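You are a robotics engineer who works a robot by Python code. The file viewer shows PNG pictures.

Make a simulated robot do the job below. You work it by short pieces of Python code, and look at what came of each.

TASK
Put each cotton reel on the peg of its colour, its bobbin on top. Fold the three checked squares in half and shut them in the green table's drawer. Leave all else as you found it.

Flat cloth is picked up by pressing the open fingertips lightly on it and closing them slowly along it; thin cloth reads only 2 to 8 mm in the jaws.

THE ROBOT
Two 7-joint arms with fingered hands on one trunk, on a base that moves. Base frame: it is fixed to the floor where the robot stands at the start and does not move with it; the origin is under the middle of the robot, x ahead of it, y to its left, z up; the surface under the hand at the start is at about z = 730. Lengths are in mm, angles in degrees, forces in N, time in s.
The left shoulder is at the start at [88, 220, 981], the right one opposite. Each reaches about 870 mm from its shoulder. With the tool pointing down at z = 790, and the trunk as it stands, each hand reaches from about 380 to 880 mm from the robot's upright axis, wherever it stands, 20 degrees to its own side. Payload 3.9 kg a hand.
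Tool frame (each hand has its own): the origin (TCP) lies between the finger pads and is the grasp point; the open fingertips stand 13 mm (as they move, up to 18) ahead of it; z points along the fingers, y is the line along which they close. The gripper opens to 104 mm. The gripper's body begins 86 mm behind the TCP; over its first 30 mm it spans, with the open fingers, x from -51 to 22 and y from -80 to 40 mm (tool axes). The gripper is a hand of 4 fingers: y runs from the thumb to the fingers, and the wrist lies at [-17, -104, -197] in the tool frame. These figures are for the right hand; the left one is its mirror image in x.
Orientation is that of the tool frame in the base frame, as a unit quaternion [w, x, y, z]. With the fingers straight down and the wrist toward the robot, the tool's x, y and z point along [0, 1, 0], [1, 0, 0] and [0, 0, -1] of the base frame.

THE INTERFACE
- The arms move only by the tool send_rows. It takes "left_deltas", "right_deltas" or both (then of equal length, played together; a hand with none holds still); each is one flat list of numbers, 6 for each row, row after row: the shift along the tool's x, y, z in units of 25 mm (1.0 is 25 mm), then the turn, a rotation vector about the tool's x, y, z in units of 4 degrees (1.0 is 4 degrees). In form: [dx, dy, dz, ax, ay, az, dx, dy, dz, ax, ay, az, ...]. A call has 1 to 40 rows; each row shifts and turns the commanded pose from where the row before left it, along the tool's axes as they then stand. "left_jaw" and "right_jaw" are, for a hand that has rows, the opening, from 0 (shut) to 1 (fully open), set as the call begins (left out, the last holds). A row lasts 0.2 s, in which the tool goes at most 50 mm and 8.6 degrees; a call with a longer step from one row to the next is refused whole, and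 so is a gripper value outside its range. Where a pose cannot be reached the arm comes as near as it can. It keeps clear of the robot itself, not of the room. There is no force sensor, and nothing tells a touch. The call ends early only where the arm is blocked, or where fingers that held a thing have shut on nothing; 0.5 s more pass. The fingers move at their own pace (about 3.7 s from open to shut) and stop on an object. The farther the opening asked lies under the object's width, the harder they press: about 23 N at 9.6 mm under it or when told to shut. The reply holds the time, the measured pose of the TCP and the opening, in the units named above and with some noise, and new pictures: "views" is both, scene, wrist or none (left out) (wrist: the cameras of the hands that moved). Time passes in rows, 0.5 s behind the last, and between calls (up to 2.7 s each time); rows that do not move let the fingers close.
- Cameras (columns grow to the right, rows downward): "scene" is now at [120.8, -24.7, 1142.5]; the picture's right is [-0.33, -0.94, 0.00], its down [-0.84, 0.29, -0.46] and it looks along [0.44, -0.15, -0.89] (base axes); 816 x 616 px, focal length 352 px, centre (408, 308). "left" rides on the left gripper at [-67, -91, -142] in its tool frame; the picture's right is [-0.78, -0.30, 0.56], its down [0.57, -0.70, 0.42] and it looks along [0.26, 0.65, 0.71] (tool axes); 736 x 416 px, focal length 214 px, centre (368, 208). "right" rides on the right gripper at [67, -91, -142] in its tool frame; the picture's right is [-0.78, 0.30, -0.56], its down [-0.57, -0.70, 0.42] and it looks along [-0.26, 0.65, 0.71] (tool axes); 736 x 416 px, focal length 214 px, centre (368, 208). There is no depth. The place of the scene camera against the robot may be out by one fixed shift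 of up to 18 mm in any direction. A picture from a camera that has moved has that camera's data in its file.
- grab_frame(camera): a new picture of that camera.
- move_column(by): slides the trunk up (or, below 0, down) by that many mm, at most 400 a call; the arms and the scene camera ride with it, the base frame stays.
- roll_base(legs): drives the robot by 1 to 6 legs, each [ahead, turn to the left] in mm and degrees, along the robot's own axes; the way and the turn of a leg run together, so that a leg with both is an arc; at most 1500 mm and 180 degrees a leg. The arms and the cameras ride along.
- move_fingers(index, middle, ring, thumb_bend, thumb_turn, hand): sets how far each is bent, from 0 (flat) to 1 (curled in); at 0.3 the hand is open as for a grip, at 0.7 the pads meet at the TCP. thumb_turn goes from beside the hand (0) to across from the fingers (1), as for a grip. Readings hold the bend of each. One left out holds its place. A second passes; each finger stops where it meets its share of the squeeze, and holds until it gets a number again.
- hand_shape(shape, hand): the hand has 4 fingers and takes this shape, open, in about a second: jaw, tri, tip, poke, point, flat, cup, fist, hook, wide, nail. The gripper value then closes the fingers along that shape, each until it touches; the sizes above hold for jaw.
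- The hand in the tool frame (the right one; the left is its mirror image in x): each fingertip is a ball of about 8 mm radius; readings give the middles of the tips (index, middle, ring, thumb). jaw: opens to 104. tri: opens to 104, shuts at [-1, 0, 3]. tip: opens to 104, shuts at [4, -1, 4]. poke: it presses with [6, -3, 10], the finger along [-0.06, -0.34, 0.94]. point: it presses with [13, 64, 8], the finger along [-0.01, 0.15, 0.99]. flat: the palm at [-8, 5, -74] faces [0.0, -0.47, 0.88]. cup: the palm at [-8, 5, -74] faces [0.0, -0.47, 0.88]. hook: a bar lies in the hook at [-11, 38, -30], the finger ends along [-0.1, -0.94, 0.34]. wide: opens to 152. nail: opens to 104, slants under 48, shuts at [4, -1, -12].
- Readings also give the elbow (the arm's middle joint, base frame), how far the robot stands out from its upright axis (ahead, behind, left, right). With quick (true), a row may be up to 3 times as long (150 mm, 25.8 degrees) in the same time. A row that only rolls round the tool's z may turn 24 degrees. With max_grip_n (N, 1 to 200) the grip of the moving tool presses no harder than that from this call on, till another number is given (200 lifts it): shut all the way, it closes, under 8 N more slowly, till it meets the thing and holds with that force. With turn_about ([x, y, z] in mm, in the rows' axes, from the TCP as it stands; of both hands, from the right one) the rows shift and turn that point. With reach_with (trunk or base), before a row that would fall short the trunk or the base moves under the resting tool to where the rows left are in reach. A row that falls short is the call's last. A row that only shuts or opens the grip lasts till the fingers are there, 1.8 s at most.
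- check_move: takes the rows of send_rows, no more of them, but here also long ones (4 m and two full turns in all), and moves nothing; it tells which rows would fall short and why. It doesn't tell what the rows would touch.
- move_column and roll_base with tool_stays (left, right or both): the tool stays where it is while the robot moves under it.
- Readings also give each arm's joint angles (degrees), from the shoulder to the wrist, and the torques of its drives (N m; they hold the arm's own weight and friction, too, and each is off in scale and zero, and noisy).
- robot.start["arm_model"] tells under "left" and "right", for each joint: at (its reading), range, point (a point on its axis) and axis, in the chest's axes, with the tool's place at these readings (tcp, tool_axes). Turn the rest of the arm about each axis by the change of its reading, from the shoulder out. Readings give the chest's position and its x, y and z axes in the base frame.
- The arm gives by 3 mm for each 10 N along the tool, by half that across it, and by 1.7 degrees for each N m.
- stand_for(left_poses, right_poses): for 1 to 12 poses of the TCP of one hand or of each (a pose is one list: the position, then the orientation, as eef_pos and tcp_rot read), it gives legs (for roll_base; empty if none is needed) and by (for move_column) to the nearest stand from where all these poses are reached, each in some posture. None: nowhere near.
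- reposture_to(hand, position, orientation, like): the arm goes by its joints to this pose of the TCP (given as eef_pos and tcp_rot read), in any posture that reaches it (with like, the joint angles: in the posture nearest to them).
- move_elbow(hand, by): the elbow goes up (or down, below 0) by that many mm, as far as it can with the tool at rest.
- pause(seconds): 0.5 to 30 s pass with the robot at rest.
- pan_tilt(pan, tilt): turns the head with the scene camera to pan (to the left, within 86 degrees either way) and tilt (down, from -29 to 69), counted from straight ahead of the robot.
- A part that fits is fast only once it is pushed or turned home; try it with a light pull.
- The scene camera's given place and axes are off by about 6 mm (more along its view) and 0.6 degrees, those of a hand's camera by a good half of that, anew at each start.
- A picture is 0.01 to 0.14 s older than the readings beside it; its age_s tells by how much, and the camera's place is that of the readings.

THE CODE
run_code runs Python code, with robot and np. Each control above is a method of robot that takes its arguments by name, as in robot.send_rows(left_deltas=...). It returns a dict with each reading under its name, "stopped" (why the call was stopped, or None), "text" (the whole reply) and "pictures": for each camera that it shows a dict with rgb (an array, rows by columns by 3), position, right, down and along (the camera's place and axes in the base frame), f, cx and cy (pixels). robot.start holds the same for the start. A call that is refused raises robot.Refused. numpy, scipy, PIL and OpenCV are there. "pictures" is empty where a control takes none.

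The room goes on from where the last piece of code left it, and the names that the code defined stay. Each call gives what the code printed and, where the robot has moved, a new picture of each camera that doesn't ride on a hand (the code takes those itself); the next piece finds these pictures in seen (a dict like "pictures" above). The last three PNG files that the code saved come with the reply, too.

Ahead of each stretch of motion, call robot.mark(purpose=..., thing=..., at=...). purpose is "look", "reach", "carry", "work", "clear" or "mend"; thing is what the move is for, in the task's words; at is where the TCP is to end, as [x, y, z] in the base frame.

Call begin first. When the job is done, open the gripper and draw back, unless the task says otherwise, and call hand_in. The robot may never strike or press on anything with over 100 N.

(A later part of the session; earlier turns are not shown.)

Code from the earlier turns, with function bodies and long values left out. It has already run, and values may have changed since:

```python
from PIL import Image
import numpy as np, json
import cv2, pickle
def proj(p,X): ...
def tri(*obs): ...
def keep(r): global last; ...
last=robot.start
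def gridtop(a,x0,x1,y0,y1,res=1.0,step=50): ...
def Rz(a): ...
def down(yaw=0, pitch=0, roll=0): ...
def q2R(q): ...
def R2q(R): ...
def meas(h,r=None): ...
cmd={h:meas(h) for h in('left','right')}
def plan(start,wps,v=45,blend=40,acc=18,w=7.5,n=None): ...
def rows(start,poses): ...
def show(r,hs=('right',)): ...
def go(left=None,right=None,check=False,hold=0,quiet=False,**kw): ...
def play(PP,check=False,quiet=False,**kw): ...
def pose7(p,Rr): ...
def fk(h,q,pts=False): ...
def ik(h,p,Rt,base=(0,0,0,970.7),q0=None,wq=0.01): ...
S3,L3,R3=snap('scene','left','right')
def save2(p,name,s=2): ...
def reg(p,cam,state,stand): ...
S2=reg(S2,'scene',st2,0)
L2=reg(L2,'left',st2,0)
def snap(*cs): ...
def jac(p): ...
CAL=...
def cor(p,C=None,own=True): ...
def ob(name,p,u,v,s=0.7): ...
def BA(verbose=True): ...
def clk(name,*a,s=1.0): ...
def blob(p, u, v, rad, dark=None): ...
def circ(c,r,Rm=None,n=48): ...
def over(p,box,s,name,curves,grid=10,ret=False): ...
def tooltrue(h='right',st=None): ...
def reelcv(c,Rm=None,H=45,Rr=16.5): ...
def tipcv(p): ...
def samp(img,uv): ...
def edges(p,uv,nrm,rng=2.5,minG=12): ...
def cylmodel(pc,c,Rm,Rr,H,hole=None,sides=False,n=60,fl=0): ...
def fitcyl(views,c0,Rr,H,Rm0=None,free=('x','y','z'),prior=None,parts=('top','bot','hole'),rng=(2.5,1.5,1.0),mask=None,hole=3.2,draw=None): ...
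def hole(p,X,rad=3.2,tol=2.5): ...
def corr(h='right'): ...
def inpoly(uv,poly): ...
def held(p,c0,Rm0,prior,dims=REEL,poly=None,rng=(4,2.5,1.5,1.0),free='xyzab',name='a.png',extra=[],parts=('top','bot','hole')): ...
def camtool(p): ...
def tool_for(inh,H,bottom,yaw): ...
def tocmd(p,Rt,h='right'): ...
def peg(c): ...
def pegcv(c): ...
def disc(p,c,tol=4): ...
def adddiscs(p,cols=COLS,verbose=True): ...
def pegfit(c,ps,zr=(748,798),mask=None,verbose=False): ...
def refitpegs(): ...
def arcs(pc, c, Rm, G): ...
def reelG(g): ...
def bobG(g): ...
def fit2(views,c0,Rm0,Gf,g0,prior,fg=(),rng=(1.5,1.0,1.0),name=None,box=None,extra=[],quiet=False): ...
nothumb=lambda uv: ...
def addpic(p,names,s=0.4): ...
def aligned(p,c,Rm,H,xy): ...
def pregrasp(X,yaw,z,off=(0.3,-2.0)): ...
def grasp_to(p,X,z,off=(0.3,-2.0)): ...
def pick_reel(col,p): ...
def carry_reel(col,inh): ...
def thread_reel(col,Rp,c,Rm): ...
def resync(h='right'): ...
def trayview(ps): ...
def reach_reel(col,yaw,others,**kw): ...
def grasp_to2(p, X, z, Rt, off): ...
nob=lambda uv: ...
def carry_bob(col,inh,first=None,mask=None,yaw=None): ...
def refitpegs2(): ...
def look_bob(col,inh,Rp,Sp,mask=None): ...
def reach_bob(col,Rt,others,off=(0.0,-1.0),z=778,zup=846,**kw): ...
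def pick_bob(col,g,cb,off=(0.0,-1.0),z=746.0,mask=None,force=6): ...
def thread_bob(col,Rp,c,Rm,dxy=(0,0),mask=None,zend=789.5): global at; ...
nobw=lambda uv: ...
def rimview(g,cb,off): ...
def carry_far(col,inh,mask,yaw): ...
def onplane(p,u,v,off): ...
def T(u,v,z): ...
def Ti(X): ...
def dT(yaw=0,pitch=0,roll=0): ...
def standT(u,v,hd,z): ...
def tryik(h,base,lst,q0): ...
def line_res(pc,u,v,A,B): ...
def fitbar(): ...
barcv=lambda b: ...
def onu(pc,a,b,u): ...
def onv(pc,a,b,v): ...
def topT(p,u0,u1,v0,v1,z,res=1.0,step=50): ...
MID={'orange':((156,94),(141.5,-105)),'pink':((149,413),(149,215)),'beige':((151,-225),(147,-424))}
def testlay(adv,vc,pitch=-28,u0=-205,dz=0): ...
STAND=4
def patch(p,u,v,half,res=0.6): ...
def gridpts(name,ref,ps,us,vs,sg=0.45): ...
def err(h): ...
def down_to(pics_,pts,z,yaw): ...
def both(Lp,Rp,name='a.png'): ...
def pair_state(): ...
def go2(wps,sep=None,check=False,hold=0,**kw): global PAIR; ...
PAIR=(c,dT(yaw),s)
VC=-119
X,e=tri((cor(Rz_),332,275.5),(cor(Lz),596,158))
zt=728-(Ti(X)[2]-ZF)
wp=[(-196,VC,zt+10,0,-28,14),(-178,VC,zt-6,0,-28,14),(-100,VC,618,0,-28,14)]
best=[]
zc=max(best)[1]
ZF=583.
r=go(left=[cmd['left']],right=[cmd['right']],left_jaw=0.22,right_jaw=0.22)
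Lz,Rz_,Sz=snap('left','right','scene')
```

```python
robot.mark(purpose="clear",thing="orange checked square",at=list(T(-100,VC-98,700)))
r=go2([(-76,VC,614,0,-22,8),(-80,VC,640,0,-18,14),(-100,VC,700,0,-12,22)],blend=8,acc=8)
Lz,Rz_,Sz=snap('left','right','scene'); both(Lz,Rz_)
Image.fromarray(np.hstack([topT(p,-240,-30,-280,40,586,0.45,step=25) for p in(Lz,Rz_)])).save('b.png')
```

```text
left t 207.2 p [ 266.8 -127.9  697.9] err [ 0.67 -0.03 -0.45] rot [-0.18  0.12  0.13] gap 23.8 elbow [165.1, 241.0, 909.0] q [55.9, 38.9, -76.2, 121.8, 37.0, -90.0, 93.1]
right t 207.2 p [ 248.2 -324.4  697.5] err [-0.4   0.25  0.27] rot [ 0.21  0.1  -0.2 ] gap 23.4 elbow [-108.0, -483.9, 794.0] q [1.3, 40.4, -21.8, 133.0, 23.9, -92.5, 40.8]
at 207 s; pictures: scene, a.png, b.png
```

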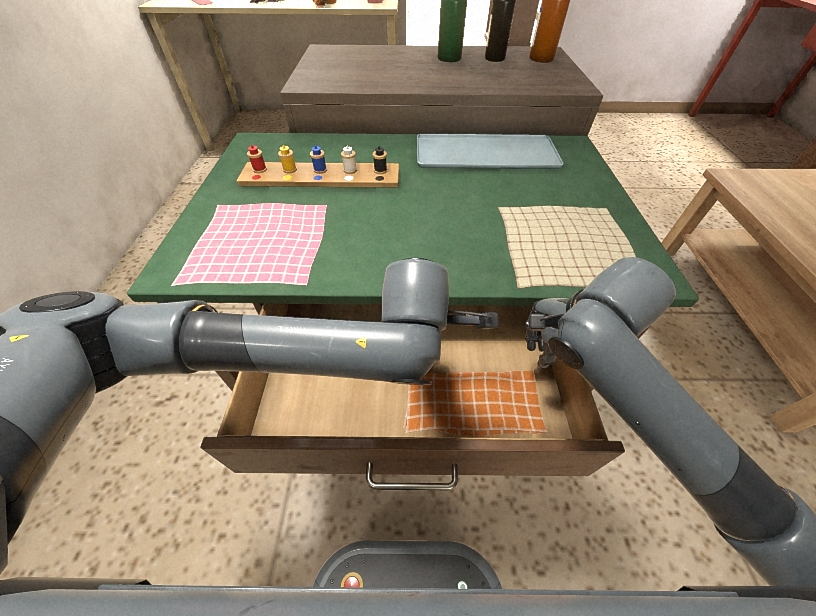

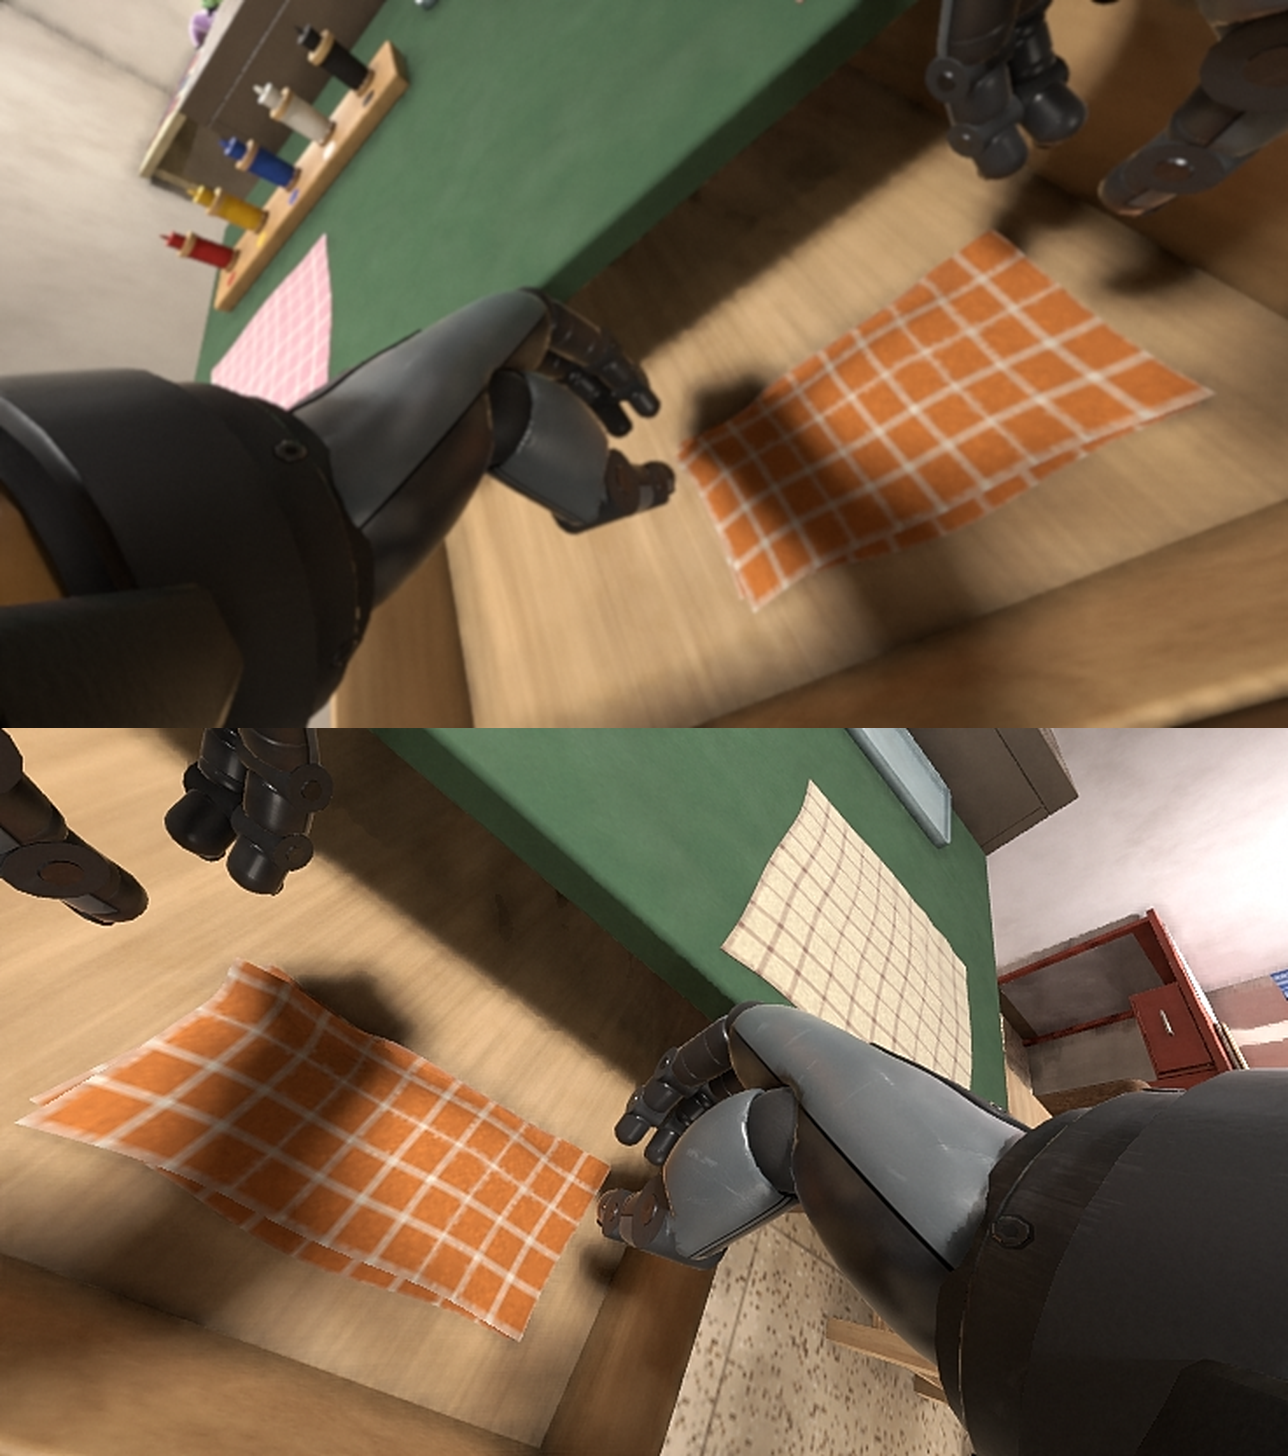

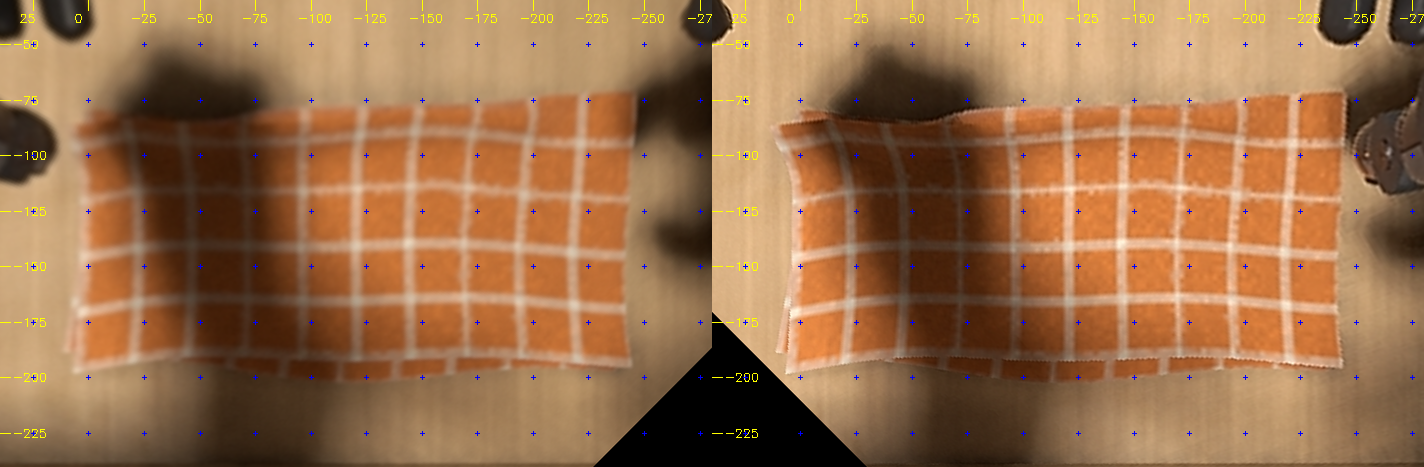

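```python
a=over(cor(Rz_),(110,115,220,205),8,None,[],grid=10,ret=True); b=over(cor(Lz),(370,200,480,290),8,None,[],grid=10,ret=True); Image.fromarray(np.hstack([a,b])).save('b.png')
X,e=tri((cor(Rz_),130.5,143),(cor(Lz),388,262)); print(Ti(X),e)
for base in[standT(-549,1,0,1021),standT(-549,1,14,1021),standT(-549,1,20,1021)]:
    print(base[2]); tryik('right',base,[((149,215,742),(0,0)),((149,215,865),(0,0))],[50,20,-40,70,20,-80,50]); tryik('left',base,[((149,413,742),(0,0)),((149,413,865),(0,0))],[40,40,-10,70,30,-80,20])
```

```text
[-98.96  -3.09 606.84] [4.7, 4.7]
-4.32
   r (149, 215, 742) (0, 0) [  94.  -17. -109.   21.   84.  -51.   71.] 11.0 elbow [-236.  -36.  992.]
   r (149, 215, 865) (0, 0) [ 106.  -14. -100.   21.   90.  -61.   62.] 5.0 elbow [-234.  -30. 1052.]
   l (149, 413, 742) (0, 0) [ 34.  40.  -7.  76.  38. -70.   7.] 0.0 elbow [-294.  386.  858.]
   l (149, 413, 865) (0, 0) [ 43.  44.  -5.  79.  41. -83.   8.] 0.0 elbow [-267.  396.  903.]
9.68
   r (149, 215, 742) (0, 0) [ 64.   2. -46.  50.  15. -76.  66.] 0.0 elbow [-177.  -70.  908.]
   r (149, 215, 865) (0, 0) [ 73.   5. -40.  56.  19. -88.  61.] 0.0 elbow [-159.  -65.  955.]
   l (149, 413, 742) (0, 0) [ 53.  25. -20.  57.  36. -65.   3.] 0.0 elbow [-297.  364.  892.]
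   l (149, 413, 865) (0, 0) [ 61.  28. -17.  61.  39. -78.   4.] 0.0 elbow [-279.  375.  938.]
15.68
   r (149, 215, 742) (0, 0) [ 57.  11. -43.  61.  13. -81.  67.] 0.0 elbow [-159.  -80.  885.]
   r (149, 215, 865) (0, 0) [ 67.  13. -37.  66.  17. -93.  62.] 0.0 elbow [-139.  -70.  933.]
   l (149, 413, 742) (0, 0) [ 62.  16. -23.  43.  37. -60.  -1.] 0.1 elbow [-296.  346.  920.]
   l (149, 413, 865) (0, 0) [ 70.  20. -20.  49.  39. -73.   1.] 0.0 elbow [-285.  358.  964.]
at 207 s; pictures: b.png
```

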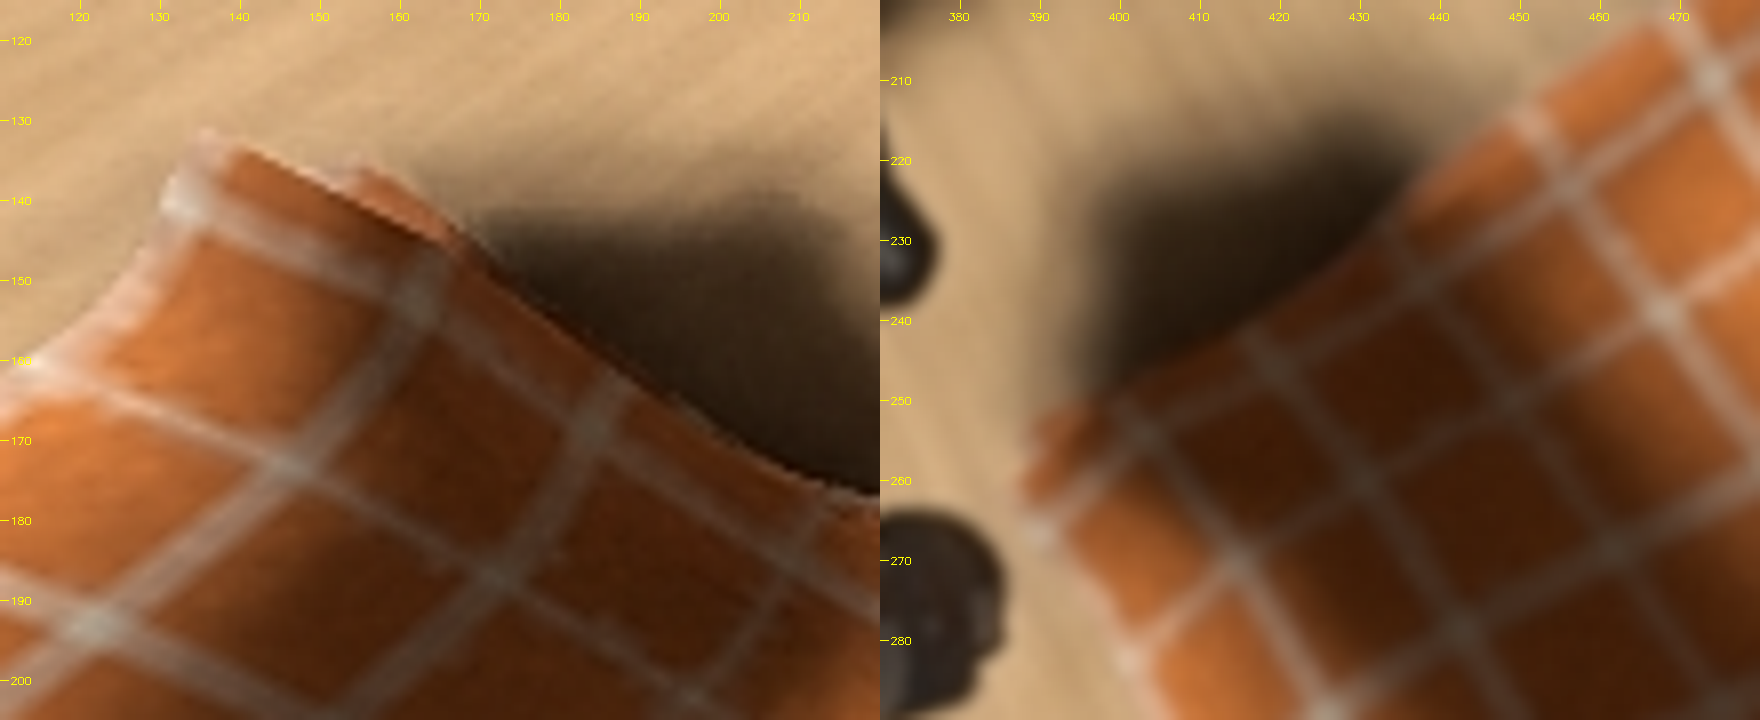

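```python
def hover_by_turn(name,turn,gap,zh=800):
    global PAIR,STAND
    (lu,lv),(ru,rv)=MID[name]; yw=-np.degrees(np.arctan2(lu-ru,lv-rv)); b=Ti(last['chest position']); b[2]=0
    c=b+Rz(-turn).apply(np.array([(lu+ru)/2,(lv+rv)/2,zh])-b); cur=Ti(PAIR[0])
    wp=[(cur[0]+5,cur[1]+(c[1]-cur[1])*0.15,800,(yw-turn)*0.2,-5,35),(c[0]-70,c[1]-(c[1]-cur[1])*0.2,zh+15,(yw-turn)*.8,0),(c[0],c[1],zh,yw-turn,0,30)]
    r=go2(wp,sep=np.hypot(lu-ru,lv-rv),v=45,blend=45,check=True)
    if 'every row' not in r['text']: return None
    robot.mark(purpose="reach",thing=name+" checked square",at=list(T(ru,rv,zh)))
    go2(wp,sep=np.hypot(lu-ru,lv-rv),v=45,blend=45,left_jaw=gap/104,right_jaw=gap/104)
    turn_base(turn); return yw
def turn_base(turn,ahead=0):
    global PAIR,STAND
    m0={h:meas(h) for h in cmd}; C0=np.array(last['chest axes']).T; o0=np.array(last['chest position'])
    r=keep(robot.roll_base(legs=[[ahead,turn]])); C1=np.array(r['chest axes']).T; o1=np.array(r['chest position'])
    dth=np.degrees(np.arctan2(C1[1,0],C1[0,0])-np.arctan2(C0[1,0],C0[0,0]))
    print(r['stopped'],r['clock'],Ti(o1),dth)
    for h in cmd: cmd[h]=meas(h)
    STAND+=1; CAL['stand%d'%STAND]=np.zeros(4)
    c,s=pair_state(); PAIR=(c,Rz(dth)*PAIR[1],s); print('pair',Ti(c),s)
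MID['pink']=((149,412),(149,215))
yaw=hover_by_turn('pink',14,42)
Sy,Ly,Ry=snap('scene','left','right')
gridpts('gp',S2,[Ly,Ry,Sy,L2,L3,S3],[60,120,180,235],[405,345,285,225]); BA(False)
for h,p in(('left',Ly),('right',Ry)): print(h,'told',Ti(meas(h)[0]),'true',Ti(camtool(p)[0]),np.degrees((camtool(p)[1]*dT(yaw).inv()).as_rotvec()))
Image.fromarray(np.hstack([topT(p,10,290,175,455,729.0,0.35,step=10) for p in(Ly,Ry)])).save('a.png')
```

```text
14 rows: every row is in reach
left fingertips at the last pose, as now bent (base frame): [[626.0, 87.0, 795.0], [632.0, 105.0, 795.0], [613.0, 131.0, 853.0], [591.0, 107.0, 796.0]]
right fingertips at the last pose, as now bent (base frame): [[569.0, -89.0, 794.0], [563.0, -108.0, 795.0], [532.0, -118.0, 853.0], [529.0, -86.0, 795.0]]
left t 210.6 p [610.  100.8 798.5] err [-0.19  0.58 -0.5 ] rot [ 0.21 -0.17  0.12] gap 41.0 elbow [181.9, 261.1, 990.1] q [68.2, 47.7, -60.2, 65.5, 68.4, -54.4, 19.6]
right t 210.6 p [548.6 -91.4 798.9] err [0.63 0.   0.33] rot [ 0.09 -0.03  0.03] gap 42.0 elbow [162.0, -272.1, 934.1] q [69.1, 6.3, -48.2, 55.3, 21.2, -82.0, 66.0]
None 212.4 [-548.99    0.85 1021.1 ] 14.013648283455144
pair [149.16 313.8  799.81] 196.66132654405342
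{111: 14, 110: 13, 7: 16, 1: 15, 0: 16, 112: 12}
left told [147.43 417.19 798.6 ] true [148.41 413.12 799.7 ] [ 0.19 -0.07  0.36]
right told [149.71 215.69 798.5 ] true [149.55 215.7  799.92] [0.29 0.05 0.02]
at 212 s; pictures: scene, a.png
```

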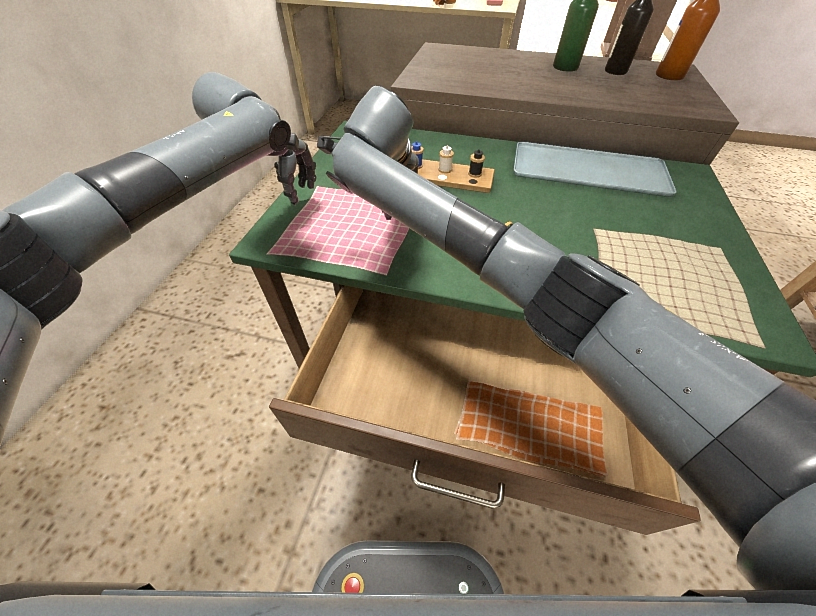

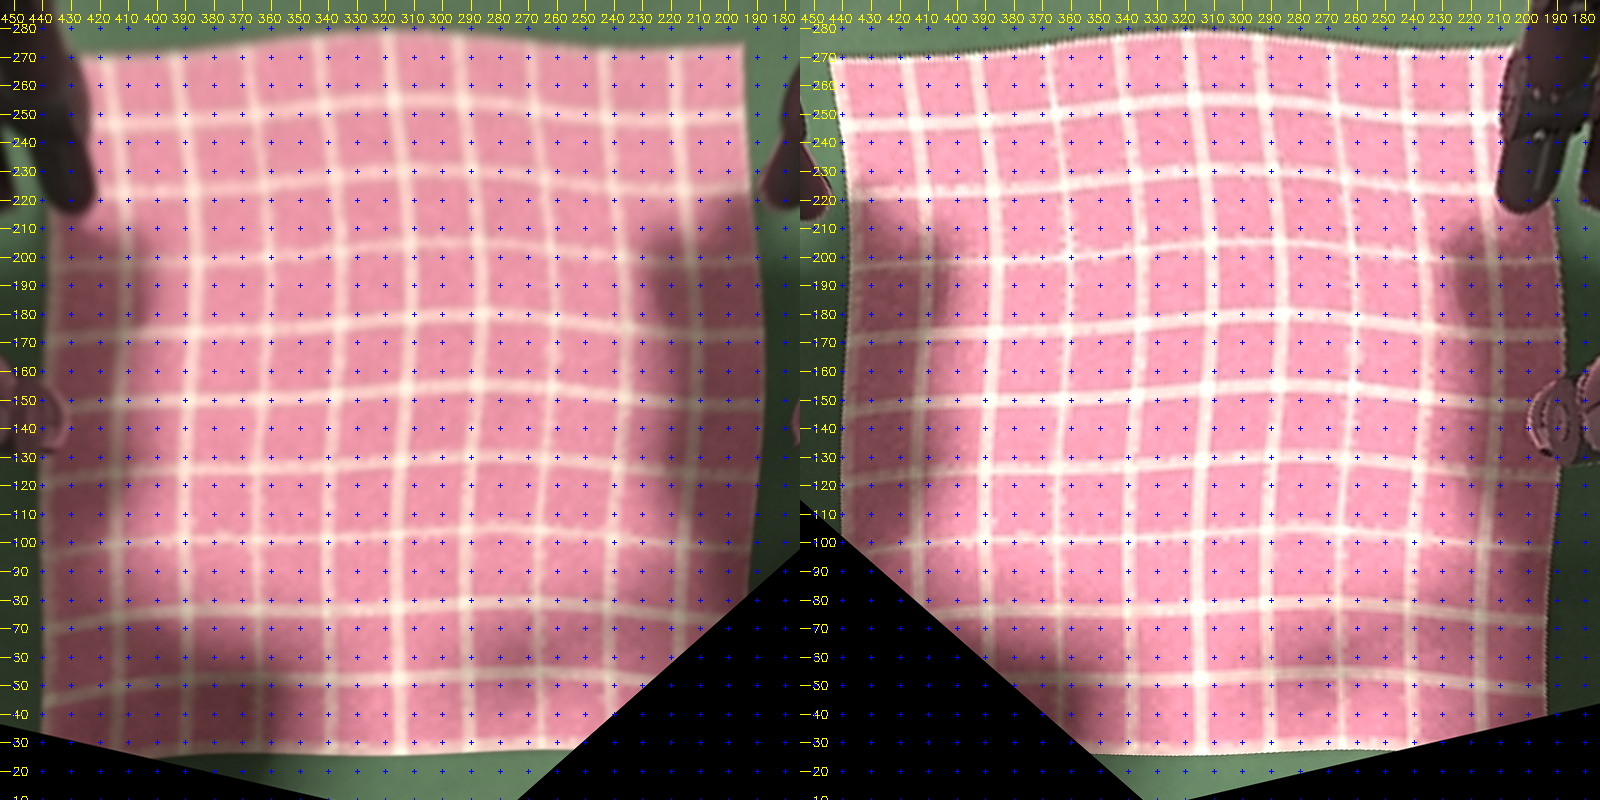

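```python
W=down_to((Ly,Ry),((149.5,412),(149.5,215)),741,yaw)
robot.mark(purpose="reach",thing="pink checked square",at=list(W['right'][-1][0]))
r=go(**W,blend=0); print(err('left'),err('right'),r['left_fingertips'],r['right_fingertips'])
```

```text
left t 214.0 p [543.9 286.7 742.5] err [-0.9  1.   2.6] rot [ 0.19 -0.23 -0.21] gap 41.3 elbow [90.0, 330.2, 964.9] q [64.3, 44.1, -61.1, 61.6, 66.1, -48.9, 18.5]
right t 214.0 p [530.2  86.1 741.6] err [-0.6   1.    2.02] rot [ 0.36 -0.19  0.19] gap 42.2 elbow [189.0, -179.9, 913.2] q [65.3, 4.3, -50.8, 51.0, 18.6, -75.6, 68.0]
[-0.97  0.93  2.6 ] [-0.67  0.95  2.02] [[-8.8, 30.0, 5.0], [10.7, 29.3, 3.8], [29.5, -6.9, -53.6], [0.4, -30.3, 3.1]] [[9.9, 28.8, 4.3], [-10.6, 28.9, 4.0], [-29.5, -7.9, -54.0], [-0.4, -29.5, 3.2]]
at 214 s; pictures: scene
```

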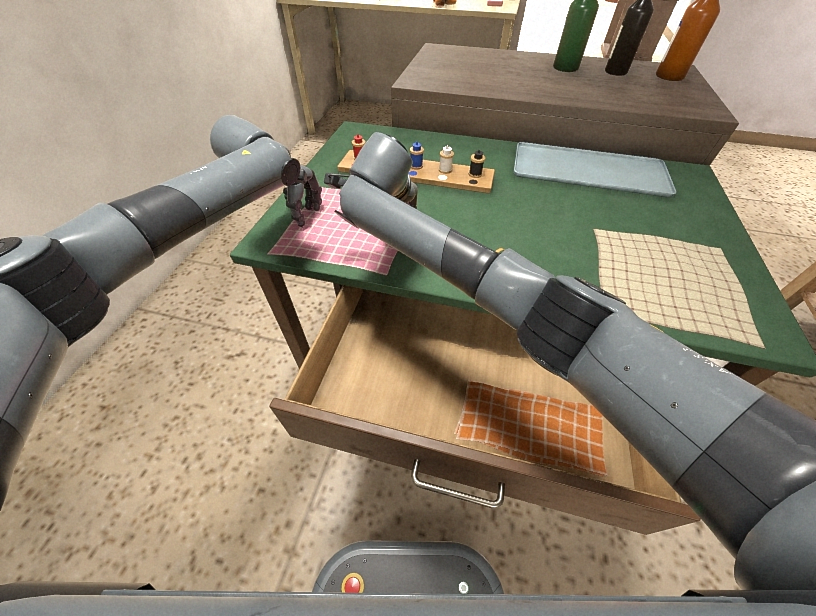

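```python
robot.mark(purpose="work",thing="pink checked square (pinch along its middle line)",at=list(cmd['right'][0]))
r=go(left=[cmd['left']],right=[cmd['right']],left_jaw=0.0,right_jaw=0.0,max_grip_n=20); print(r['left_fingertips'],r['right_fingertips'])
Lz,Rz_=snap('left','right'); both(Lz,Rz_)
Image.fromarray(np.hstack([topT(p,20,290,170,460,729.0,0.6,step=25) for p in(Lz,Rz_)])).save('b.png')
```

```text
left t 216.7 p [544.6 285.9 743.1] err [-0.2  0.2  3.2] rot [ 0.27 -0.15 -0.21] gap 0.0 elbow [90.9, 329.0, 965.1] q [64.5, 43.9, -61.1, 61.3, 66.1, -49.1, 18.4]
right t 216.7 p [529.9  86.4 742.6] err [-0.9   1.3   3.02] rot [ 0.36 -0.19  0.27] gap 0.0 elbow [189.0, -179.9, 913.2] q [65.3, 4.4, -50.7, 51.3, 18.6, -75.7, 67.9]
[[-7.3, 1.9, 4.1], [11.1, 0.9, 3.1], [30.3, -8.1, -60.3], [0.9, -4.7, 3.1]] [[6.5, 3.1, 3.8], [-12.0, 1.6, 3.8], [-29.6, -6.5, -58.6], [-0.1, -9.9, 3.6]]
at 217 s; pictures: scene, a.png, b.png
```

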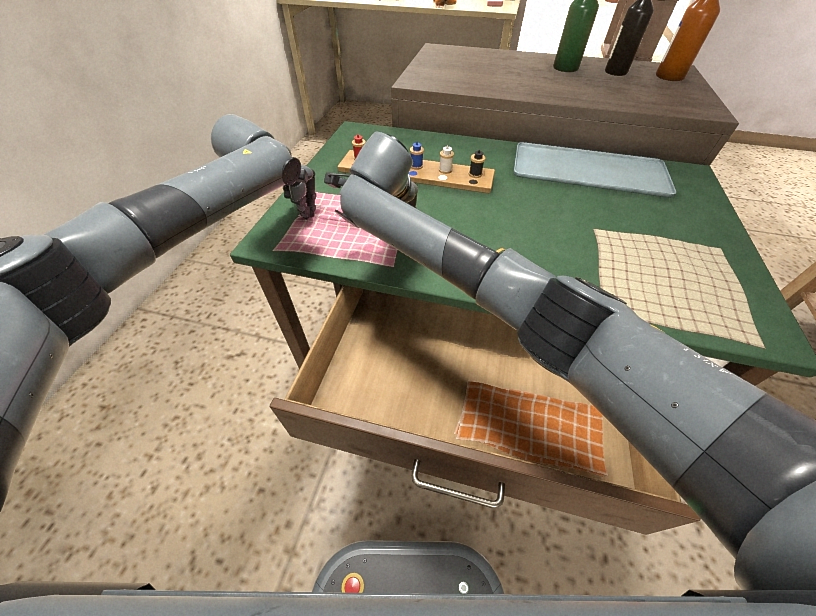

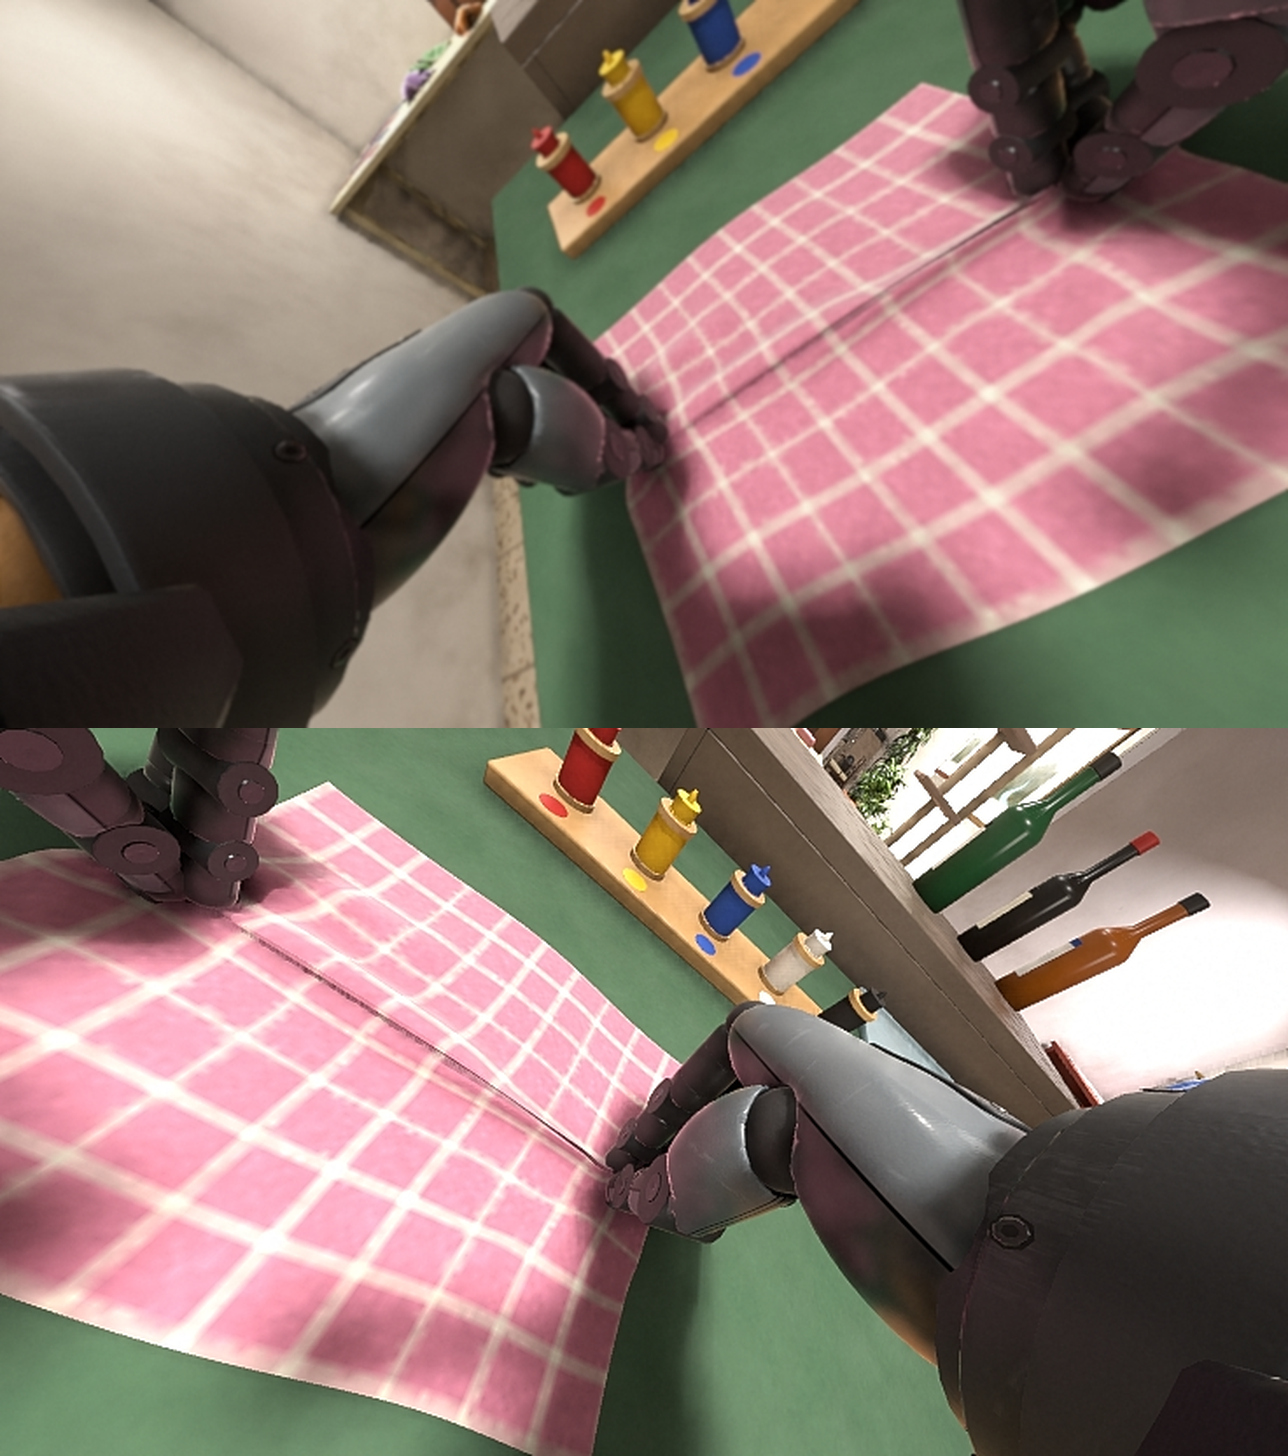

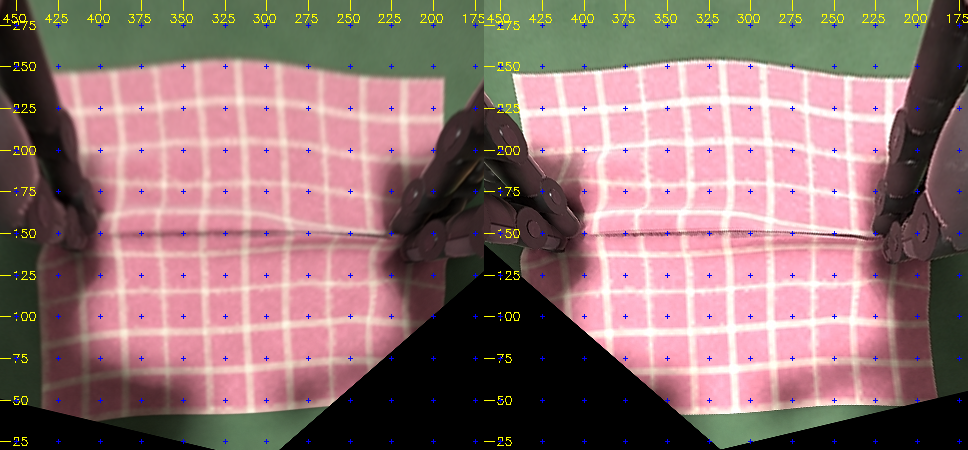

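```python
robot.mark(purpose="work",thing="pink checked square (lift by its middle line so it folds in half)",at=list(cmd['right'][0]+[0,0,130]))
r=go(left=[(cmd['left'][0]+[0,0,50],None)],right=[(cmd['right'][0]+[0,0,50],None)],v=10,acc=6); print(r['left_fingertips'],r['right_fingertips'])
Lz,Rz_=snap('left','right'); both(Lz,Rz_)
```

```text
left t 219.3 p [544.  286.3 789.6] err [-0.8  0.6 -0.3] rot [ 0.19 -0.07 -0.21] gap 0.0 elbow [89.9, 336.9, 983.0] q [67.0, 46.6, -58.9, 64.7, 67.4, -54.2, 18.6]
right t 219.3 p [530.7  85.  789.5] err [-0.1  -0.1  -0.08] rot [-0.21 -0.09  0.19] gap 0.0 elbow [196.9, -181.1, 927.7] q [68.1, 5.6, -47.7, 54.7, 19.6, -81.4, 65.6]
[[-7.3, 5.2, 3.9], [11.3, 3.1, 2.5], [29.4, -5.8, -58.5], [0.9, -4.7, 3.1]] [[6.5, 3.1, 3.8], [-12.0, 1.6, 3.8], [-29.8, -4.8, -63.8], [-0.1, -9.9, 3.6]]
at 219 s; pictures: scene, a.png
```

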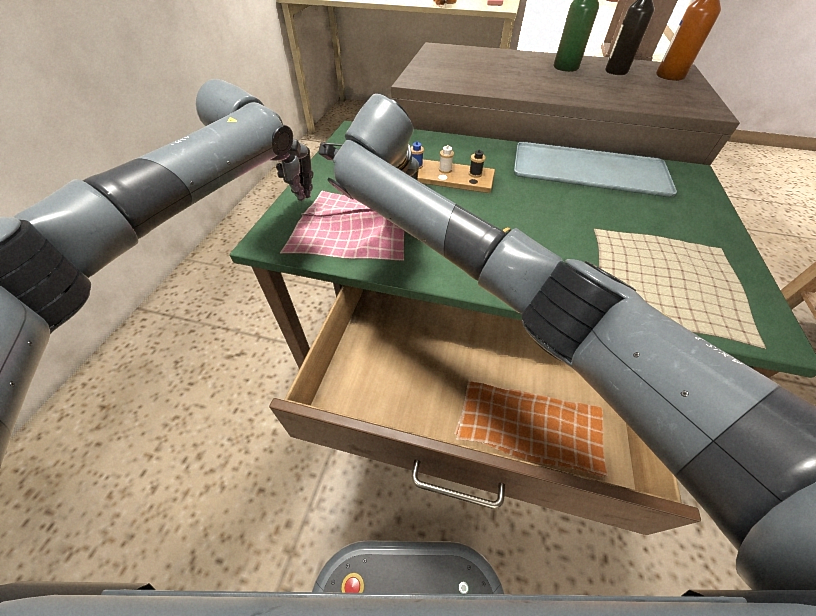

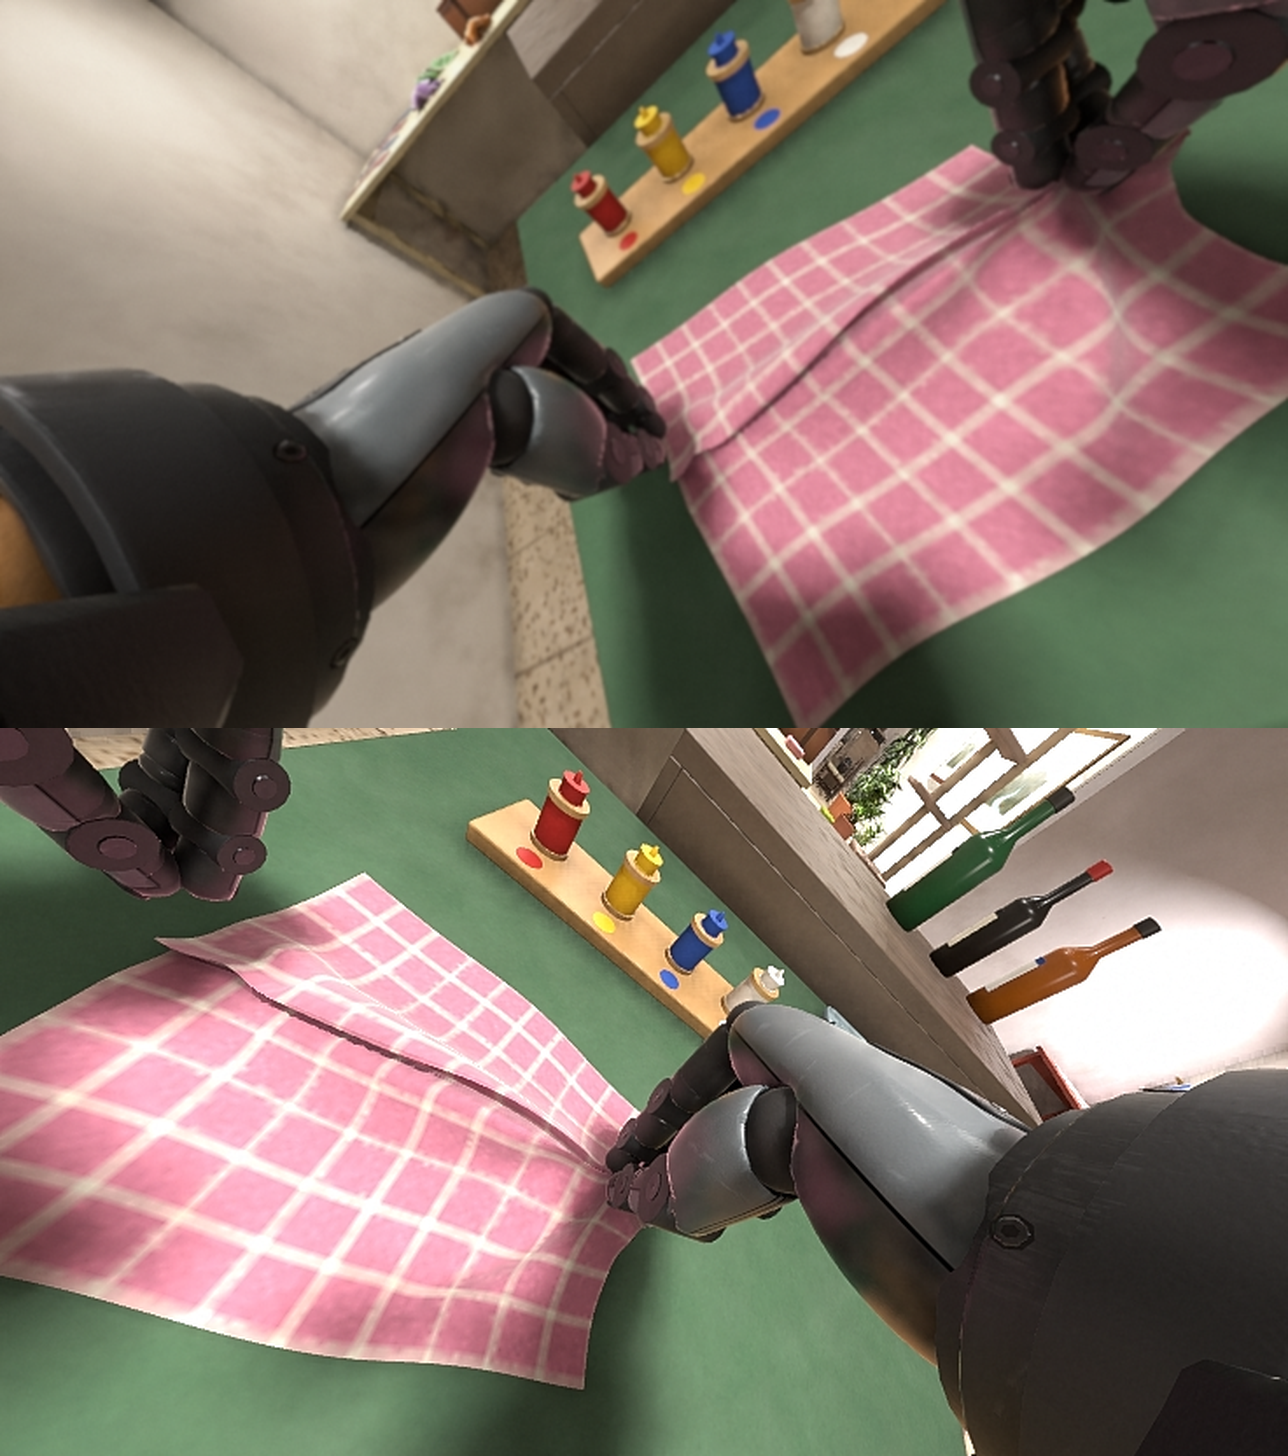

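```python
Image.fromarray(np.hstack([topT(p,20,280,300,460,729.0,0.3,step=10) for p in(Lz,Rz_)])).save('b.png')
a=over(cor(Rz_),(40,80,240,220),7,'a.png',[],grid=10)
X,e=tri((cor(Rz_),89,120.3),(cor(Lz),385.5,275)); print('pleat tip',Ti(X),e)
```

```text
pleat tip [143.36 424.15 741.73] [0.5, 0.5]
at 219 s; pictures: b.png, a.png
```

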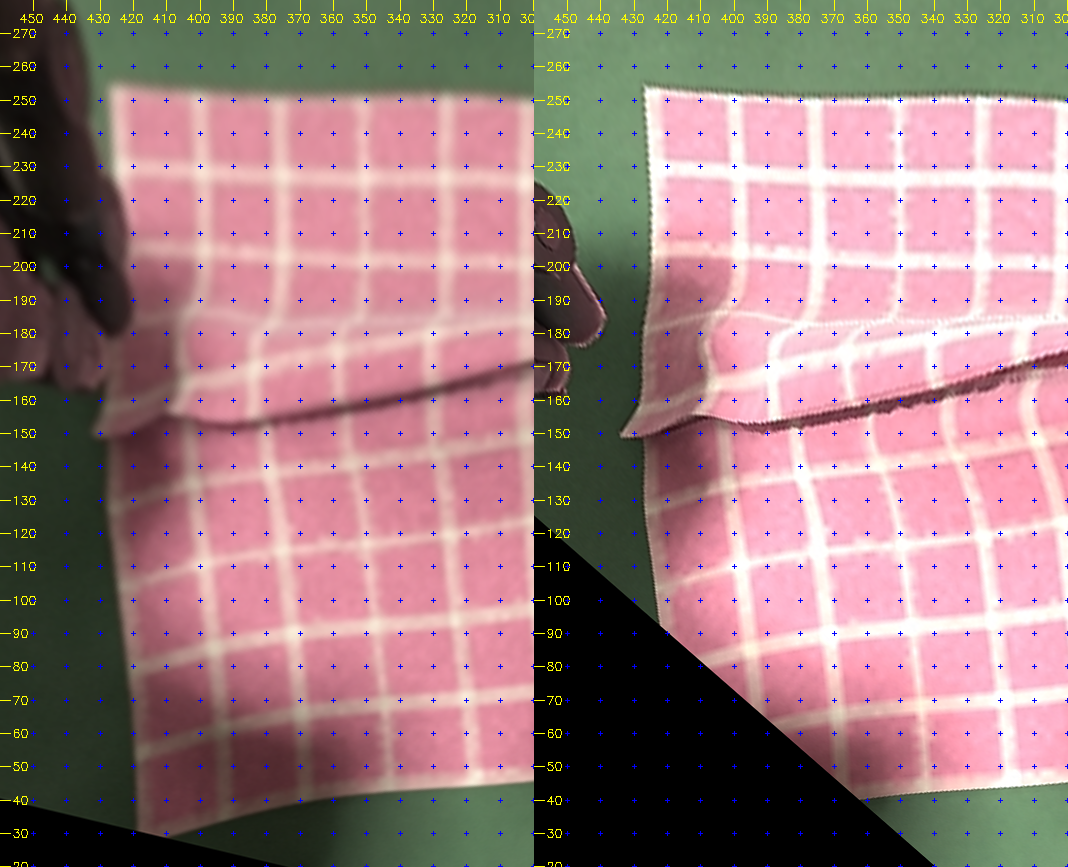

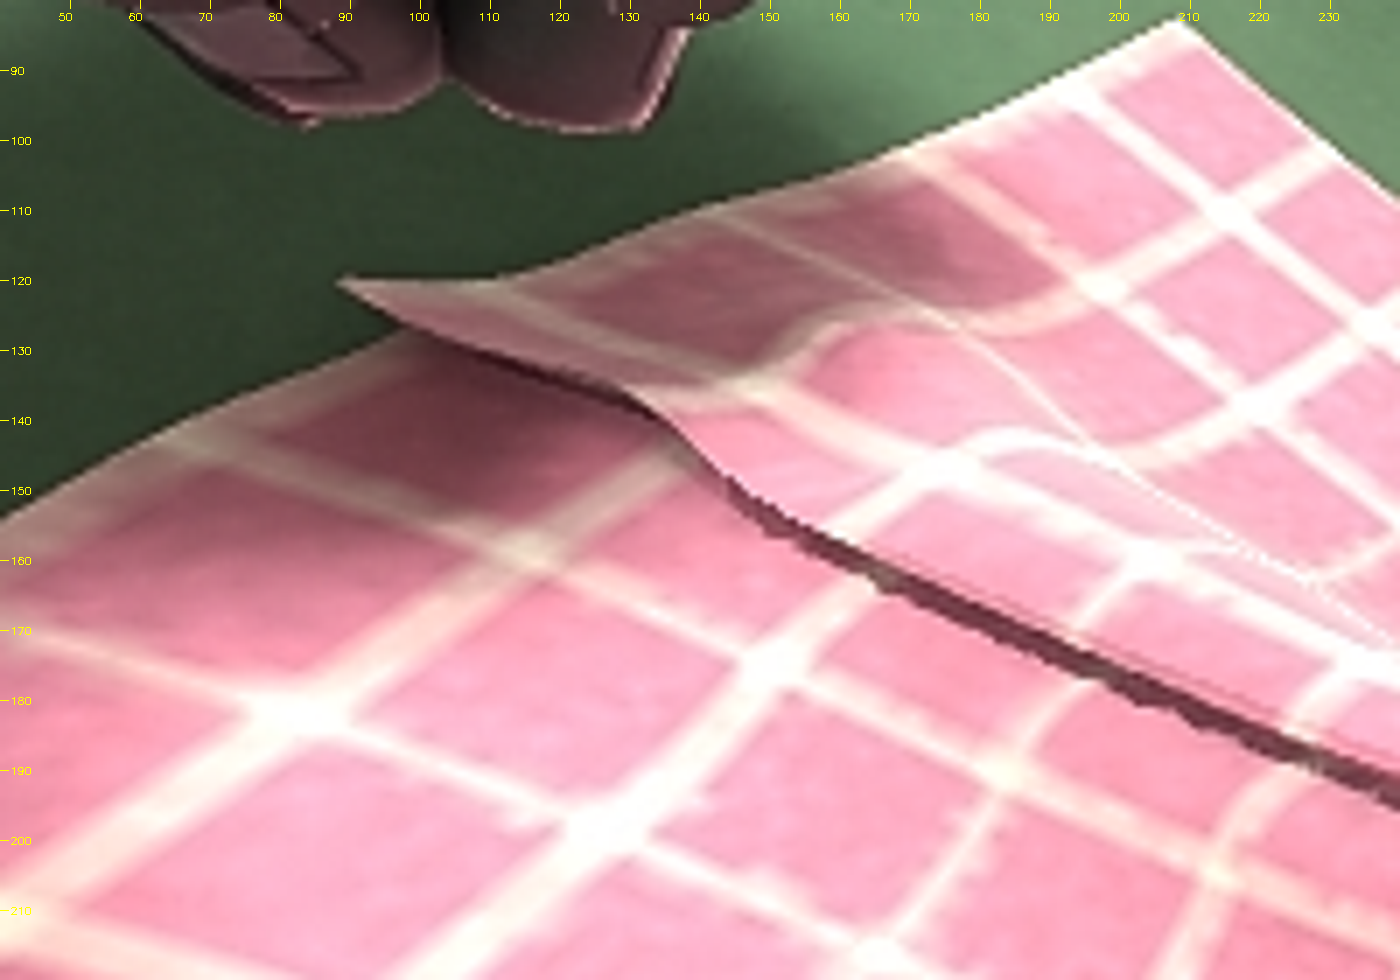

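```python
tp,tR=tooltrue('left'); P=cmd['left'][0]+(T(144,399,741)-tp); Q=dT(1.5)*tR.inv()*cmd['left'][1]
wp=[(P+[0,0,30],Q,6),(P+[0,0,8],Q,8),(P,Q,4)]
r=go(left=wp,blend=6,check=True)
if 'every row' in r['text']:
    robot.mark(purpose="mend",thing="pink checked square",at=list(P))
    r=go(left=wp,blend=6,left_jaw=38/104); print(err('left'),r['left_fingertips'],r['right_fingertips'])
    Lz,Rz_=snap('left','right'); both(Lz,Rz_)
```

```text
9 rows: every row is in reach
left fingertips at the last pose, as now bent (base frame): [[543.0, 265.0, 736.0], [542.0, 284.0, 737.0], [534.0, 303.0, 798.0], [534.0, 274.0, 737.0]]
left t 221.6 p [538.6 273.5 742.7] err [-0.37  0.95  2.47] rot [ 0.15 -0.06 -0.23] gap 36.7 elbow [87.1, 335.0, 963.9] q [63.9, 45.3, -62.2, 65.8, 63.3, -49.8, 24.7]
[-0.44  0.92  2.47] [[-8.9, 27.6, 4.4], [10.8, 26.8, 4.3], [29.9, -7.3, -53.6], [0.3, -28.2, 3.4]] [[6.5, 3.1, 3.8], [-12.0, 1.6, 3.8], [-29.8, -4.8, -63.8], [-0.1, -9.9, 3.6]]
at 222 s; pictures: scene, a.png
```

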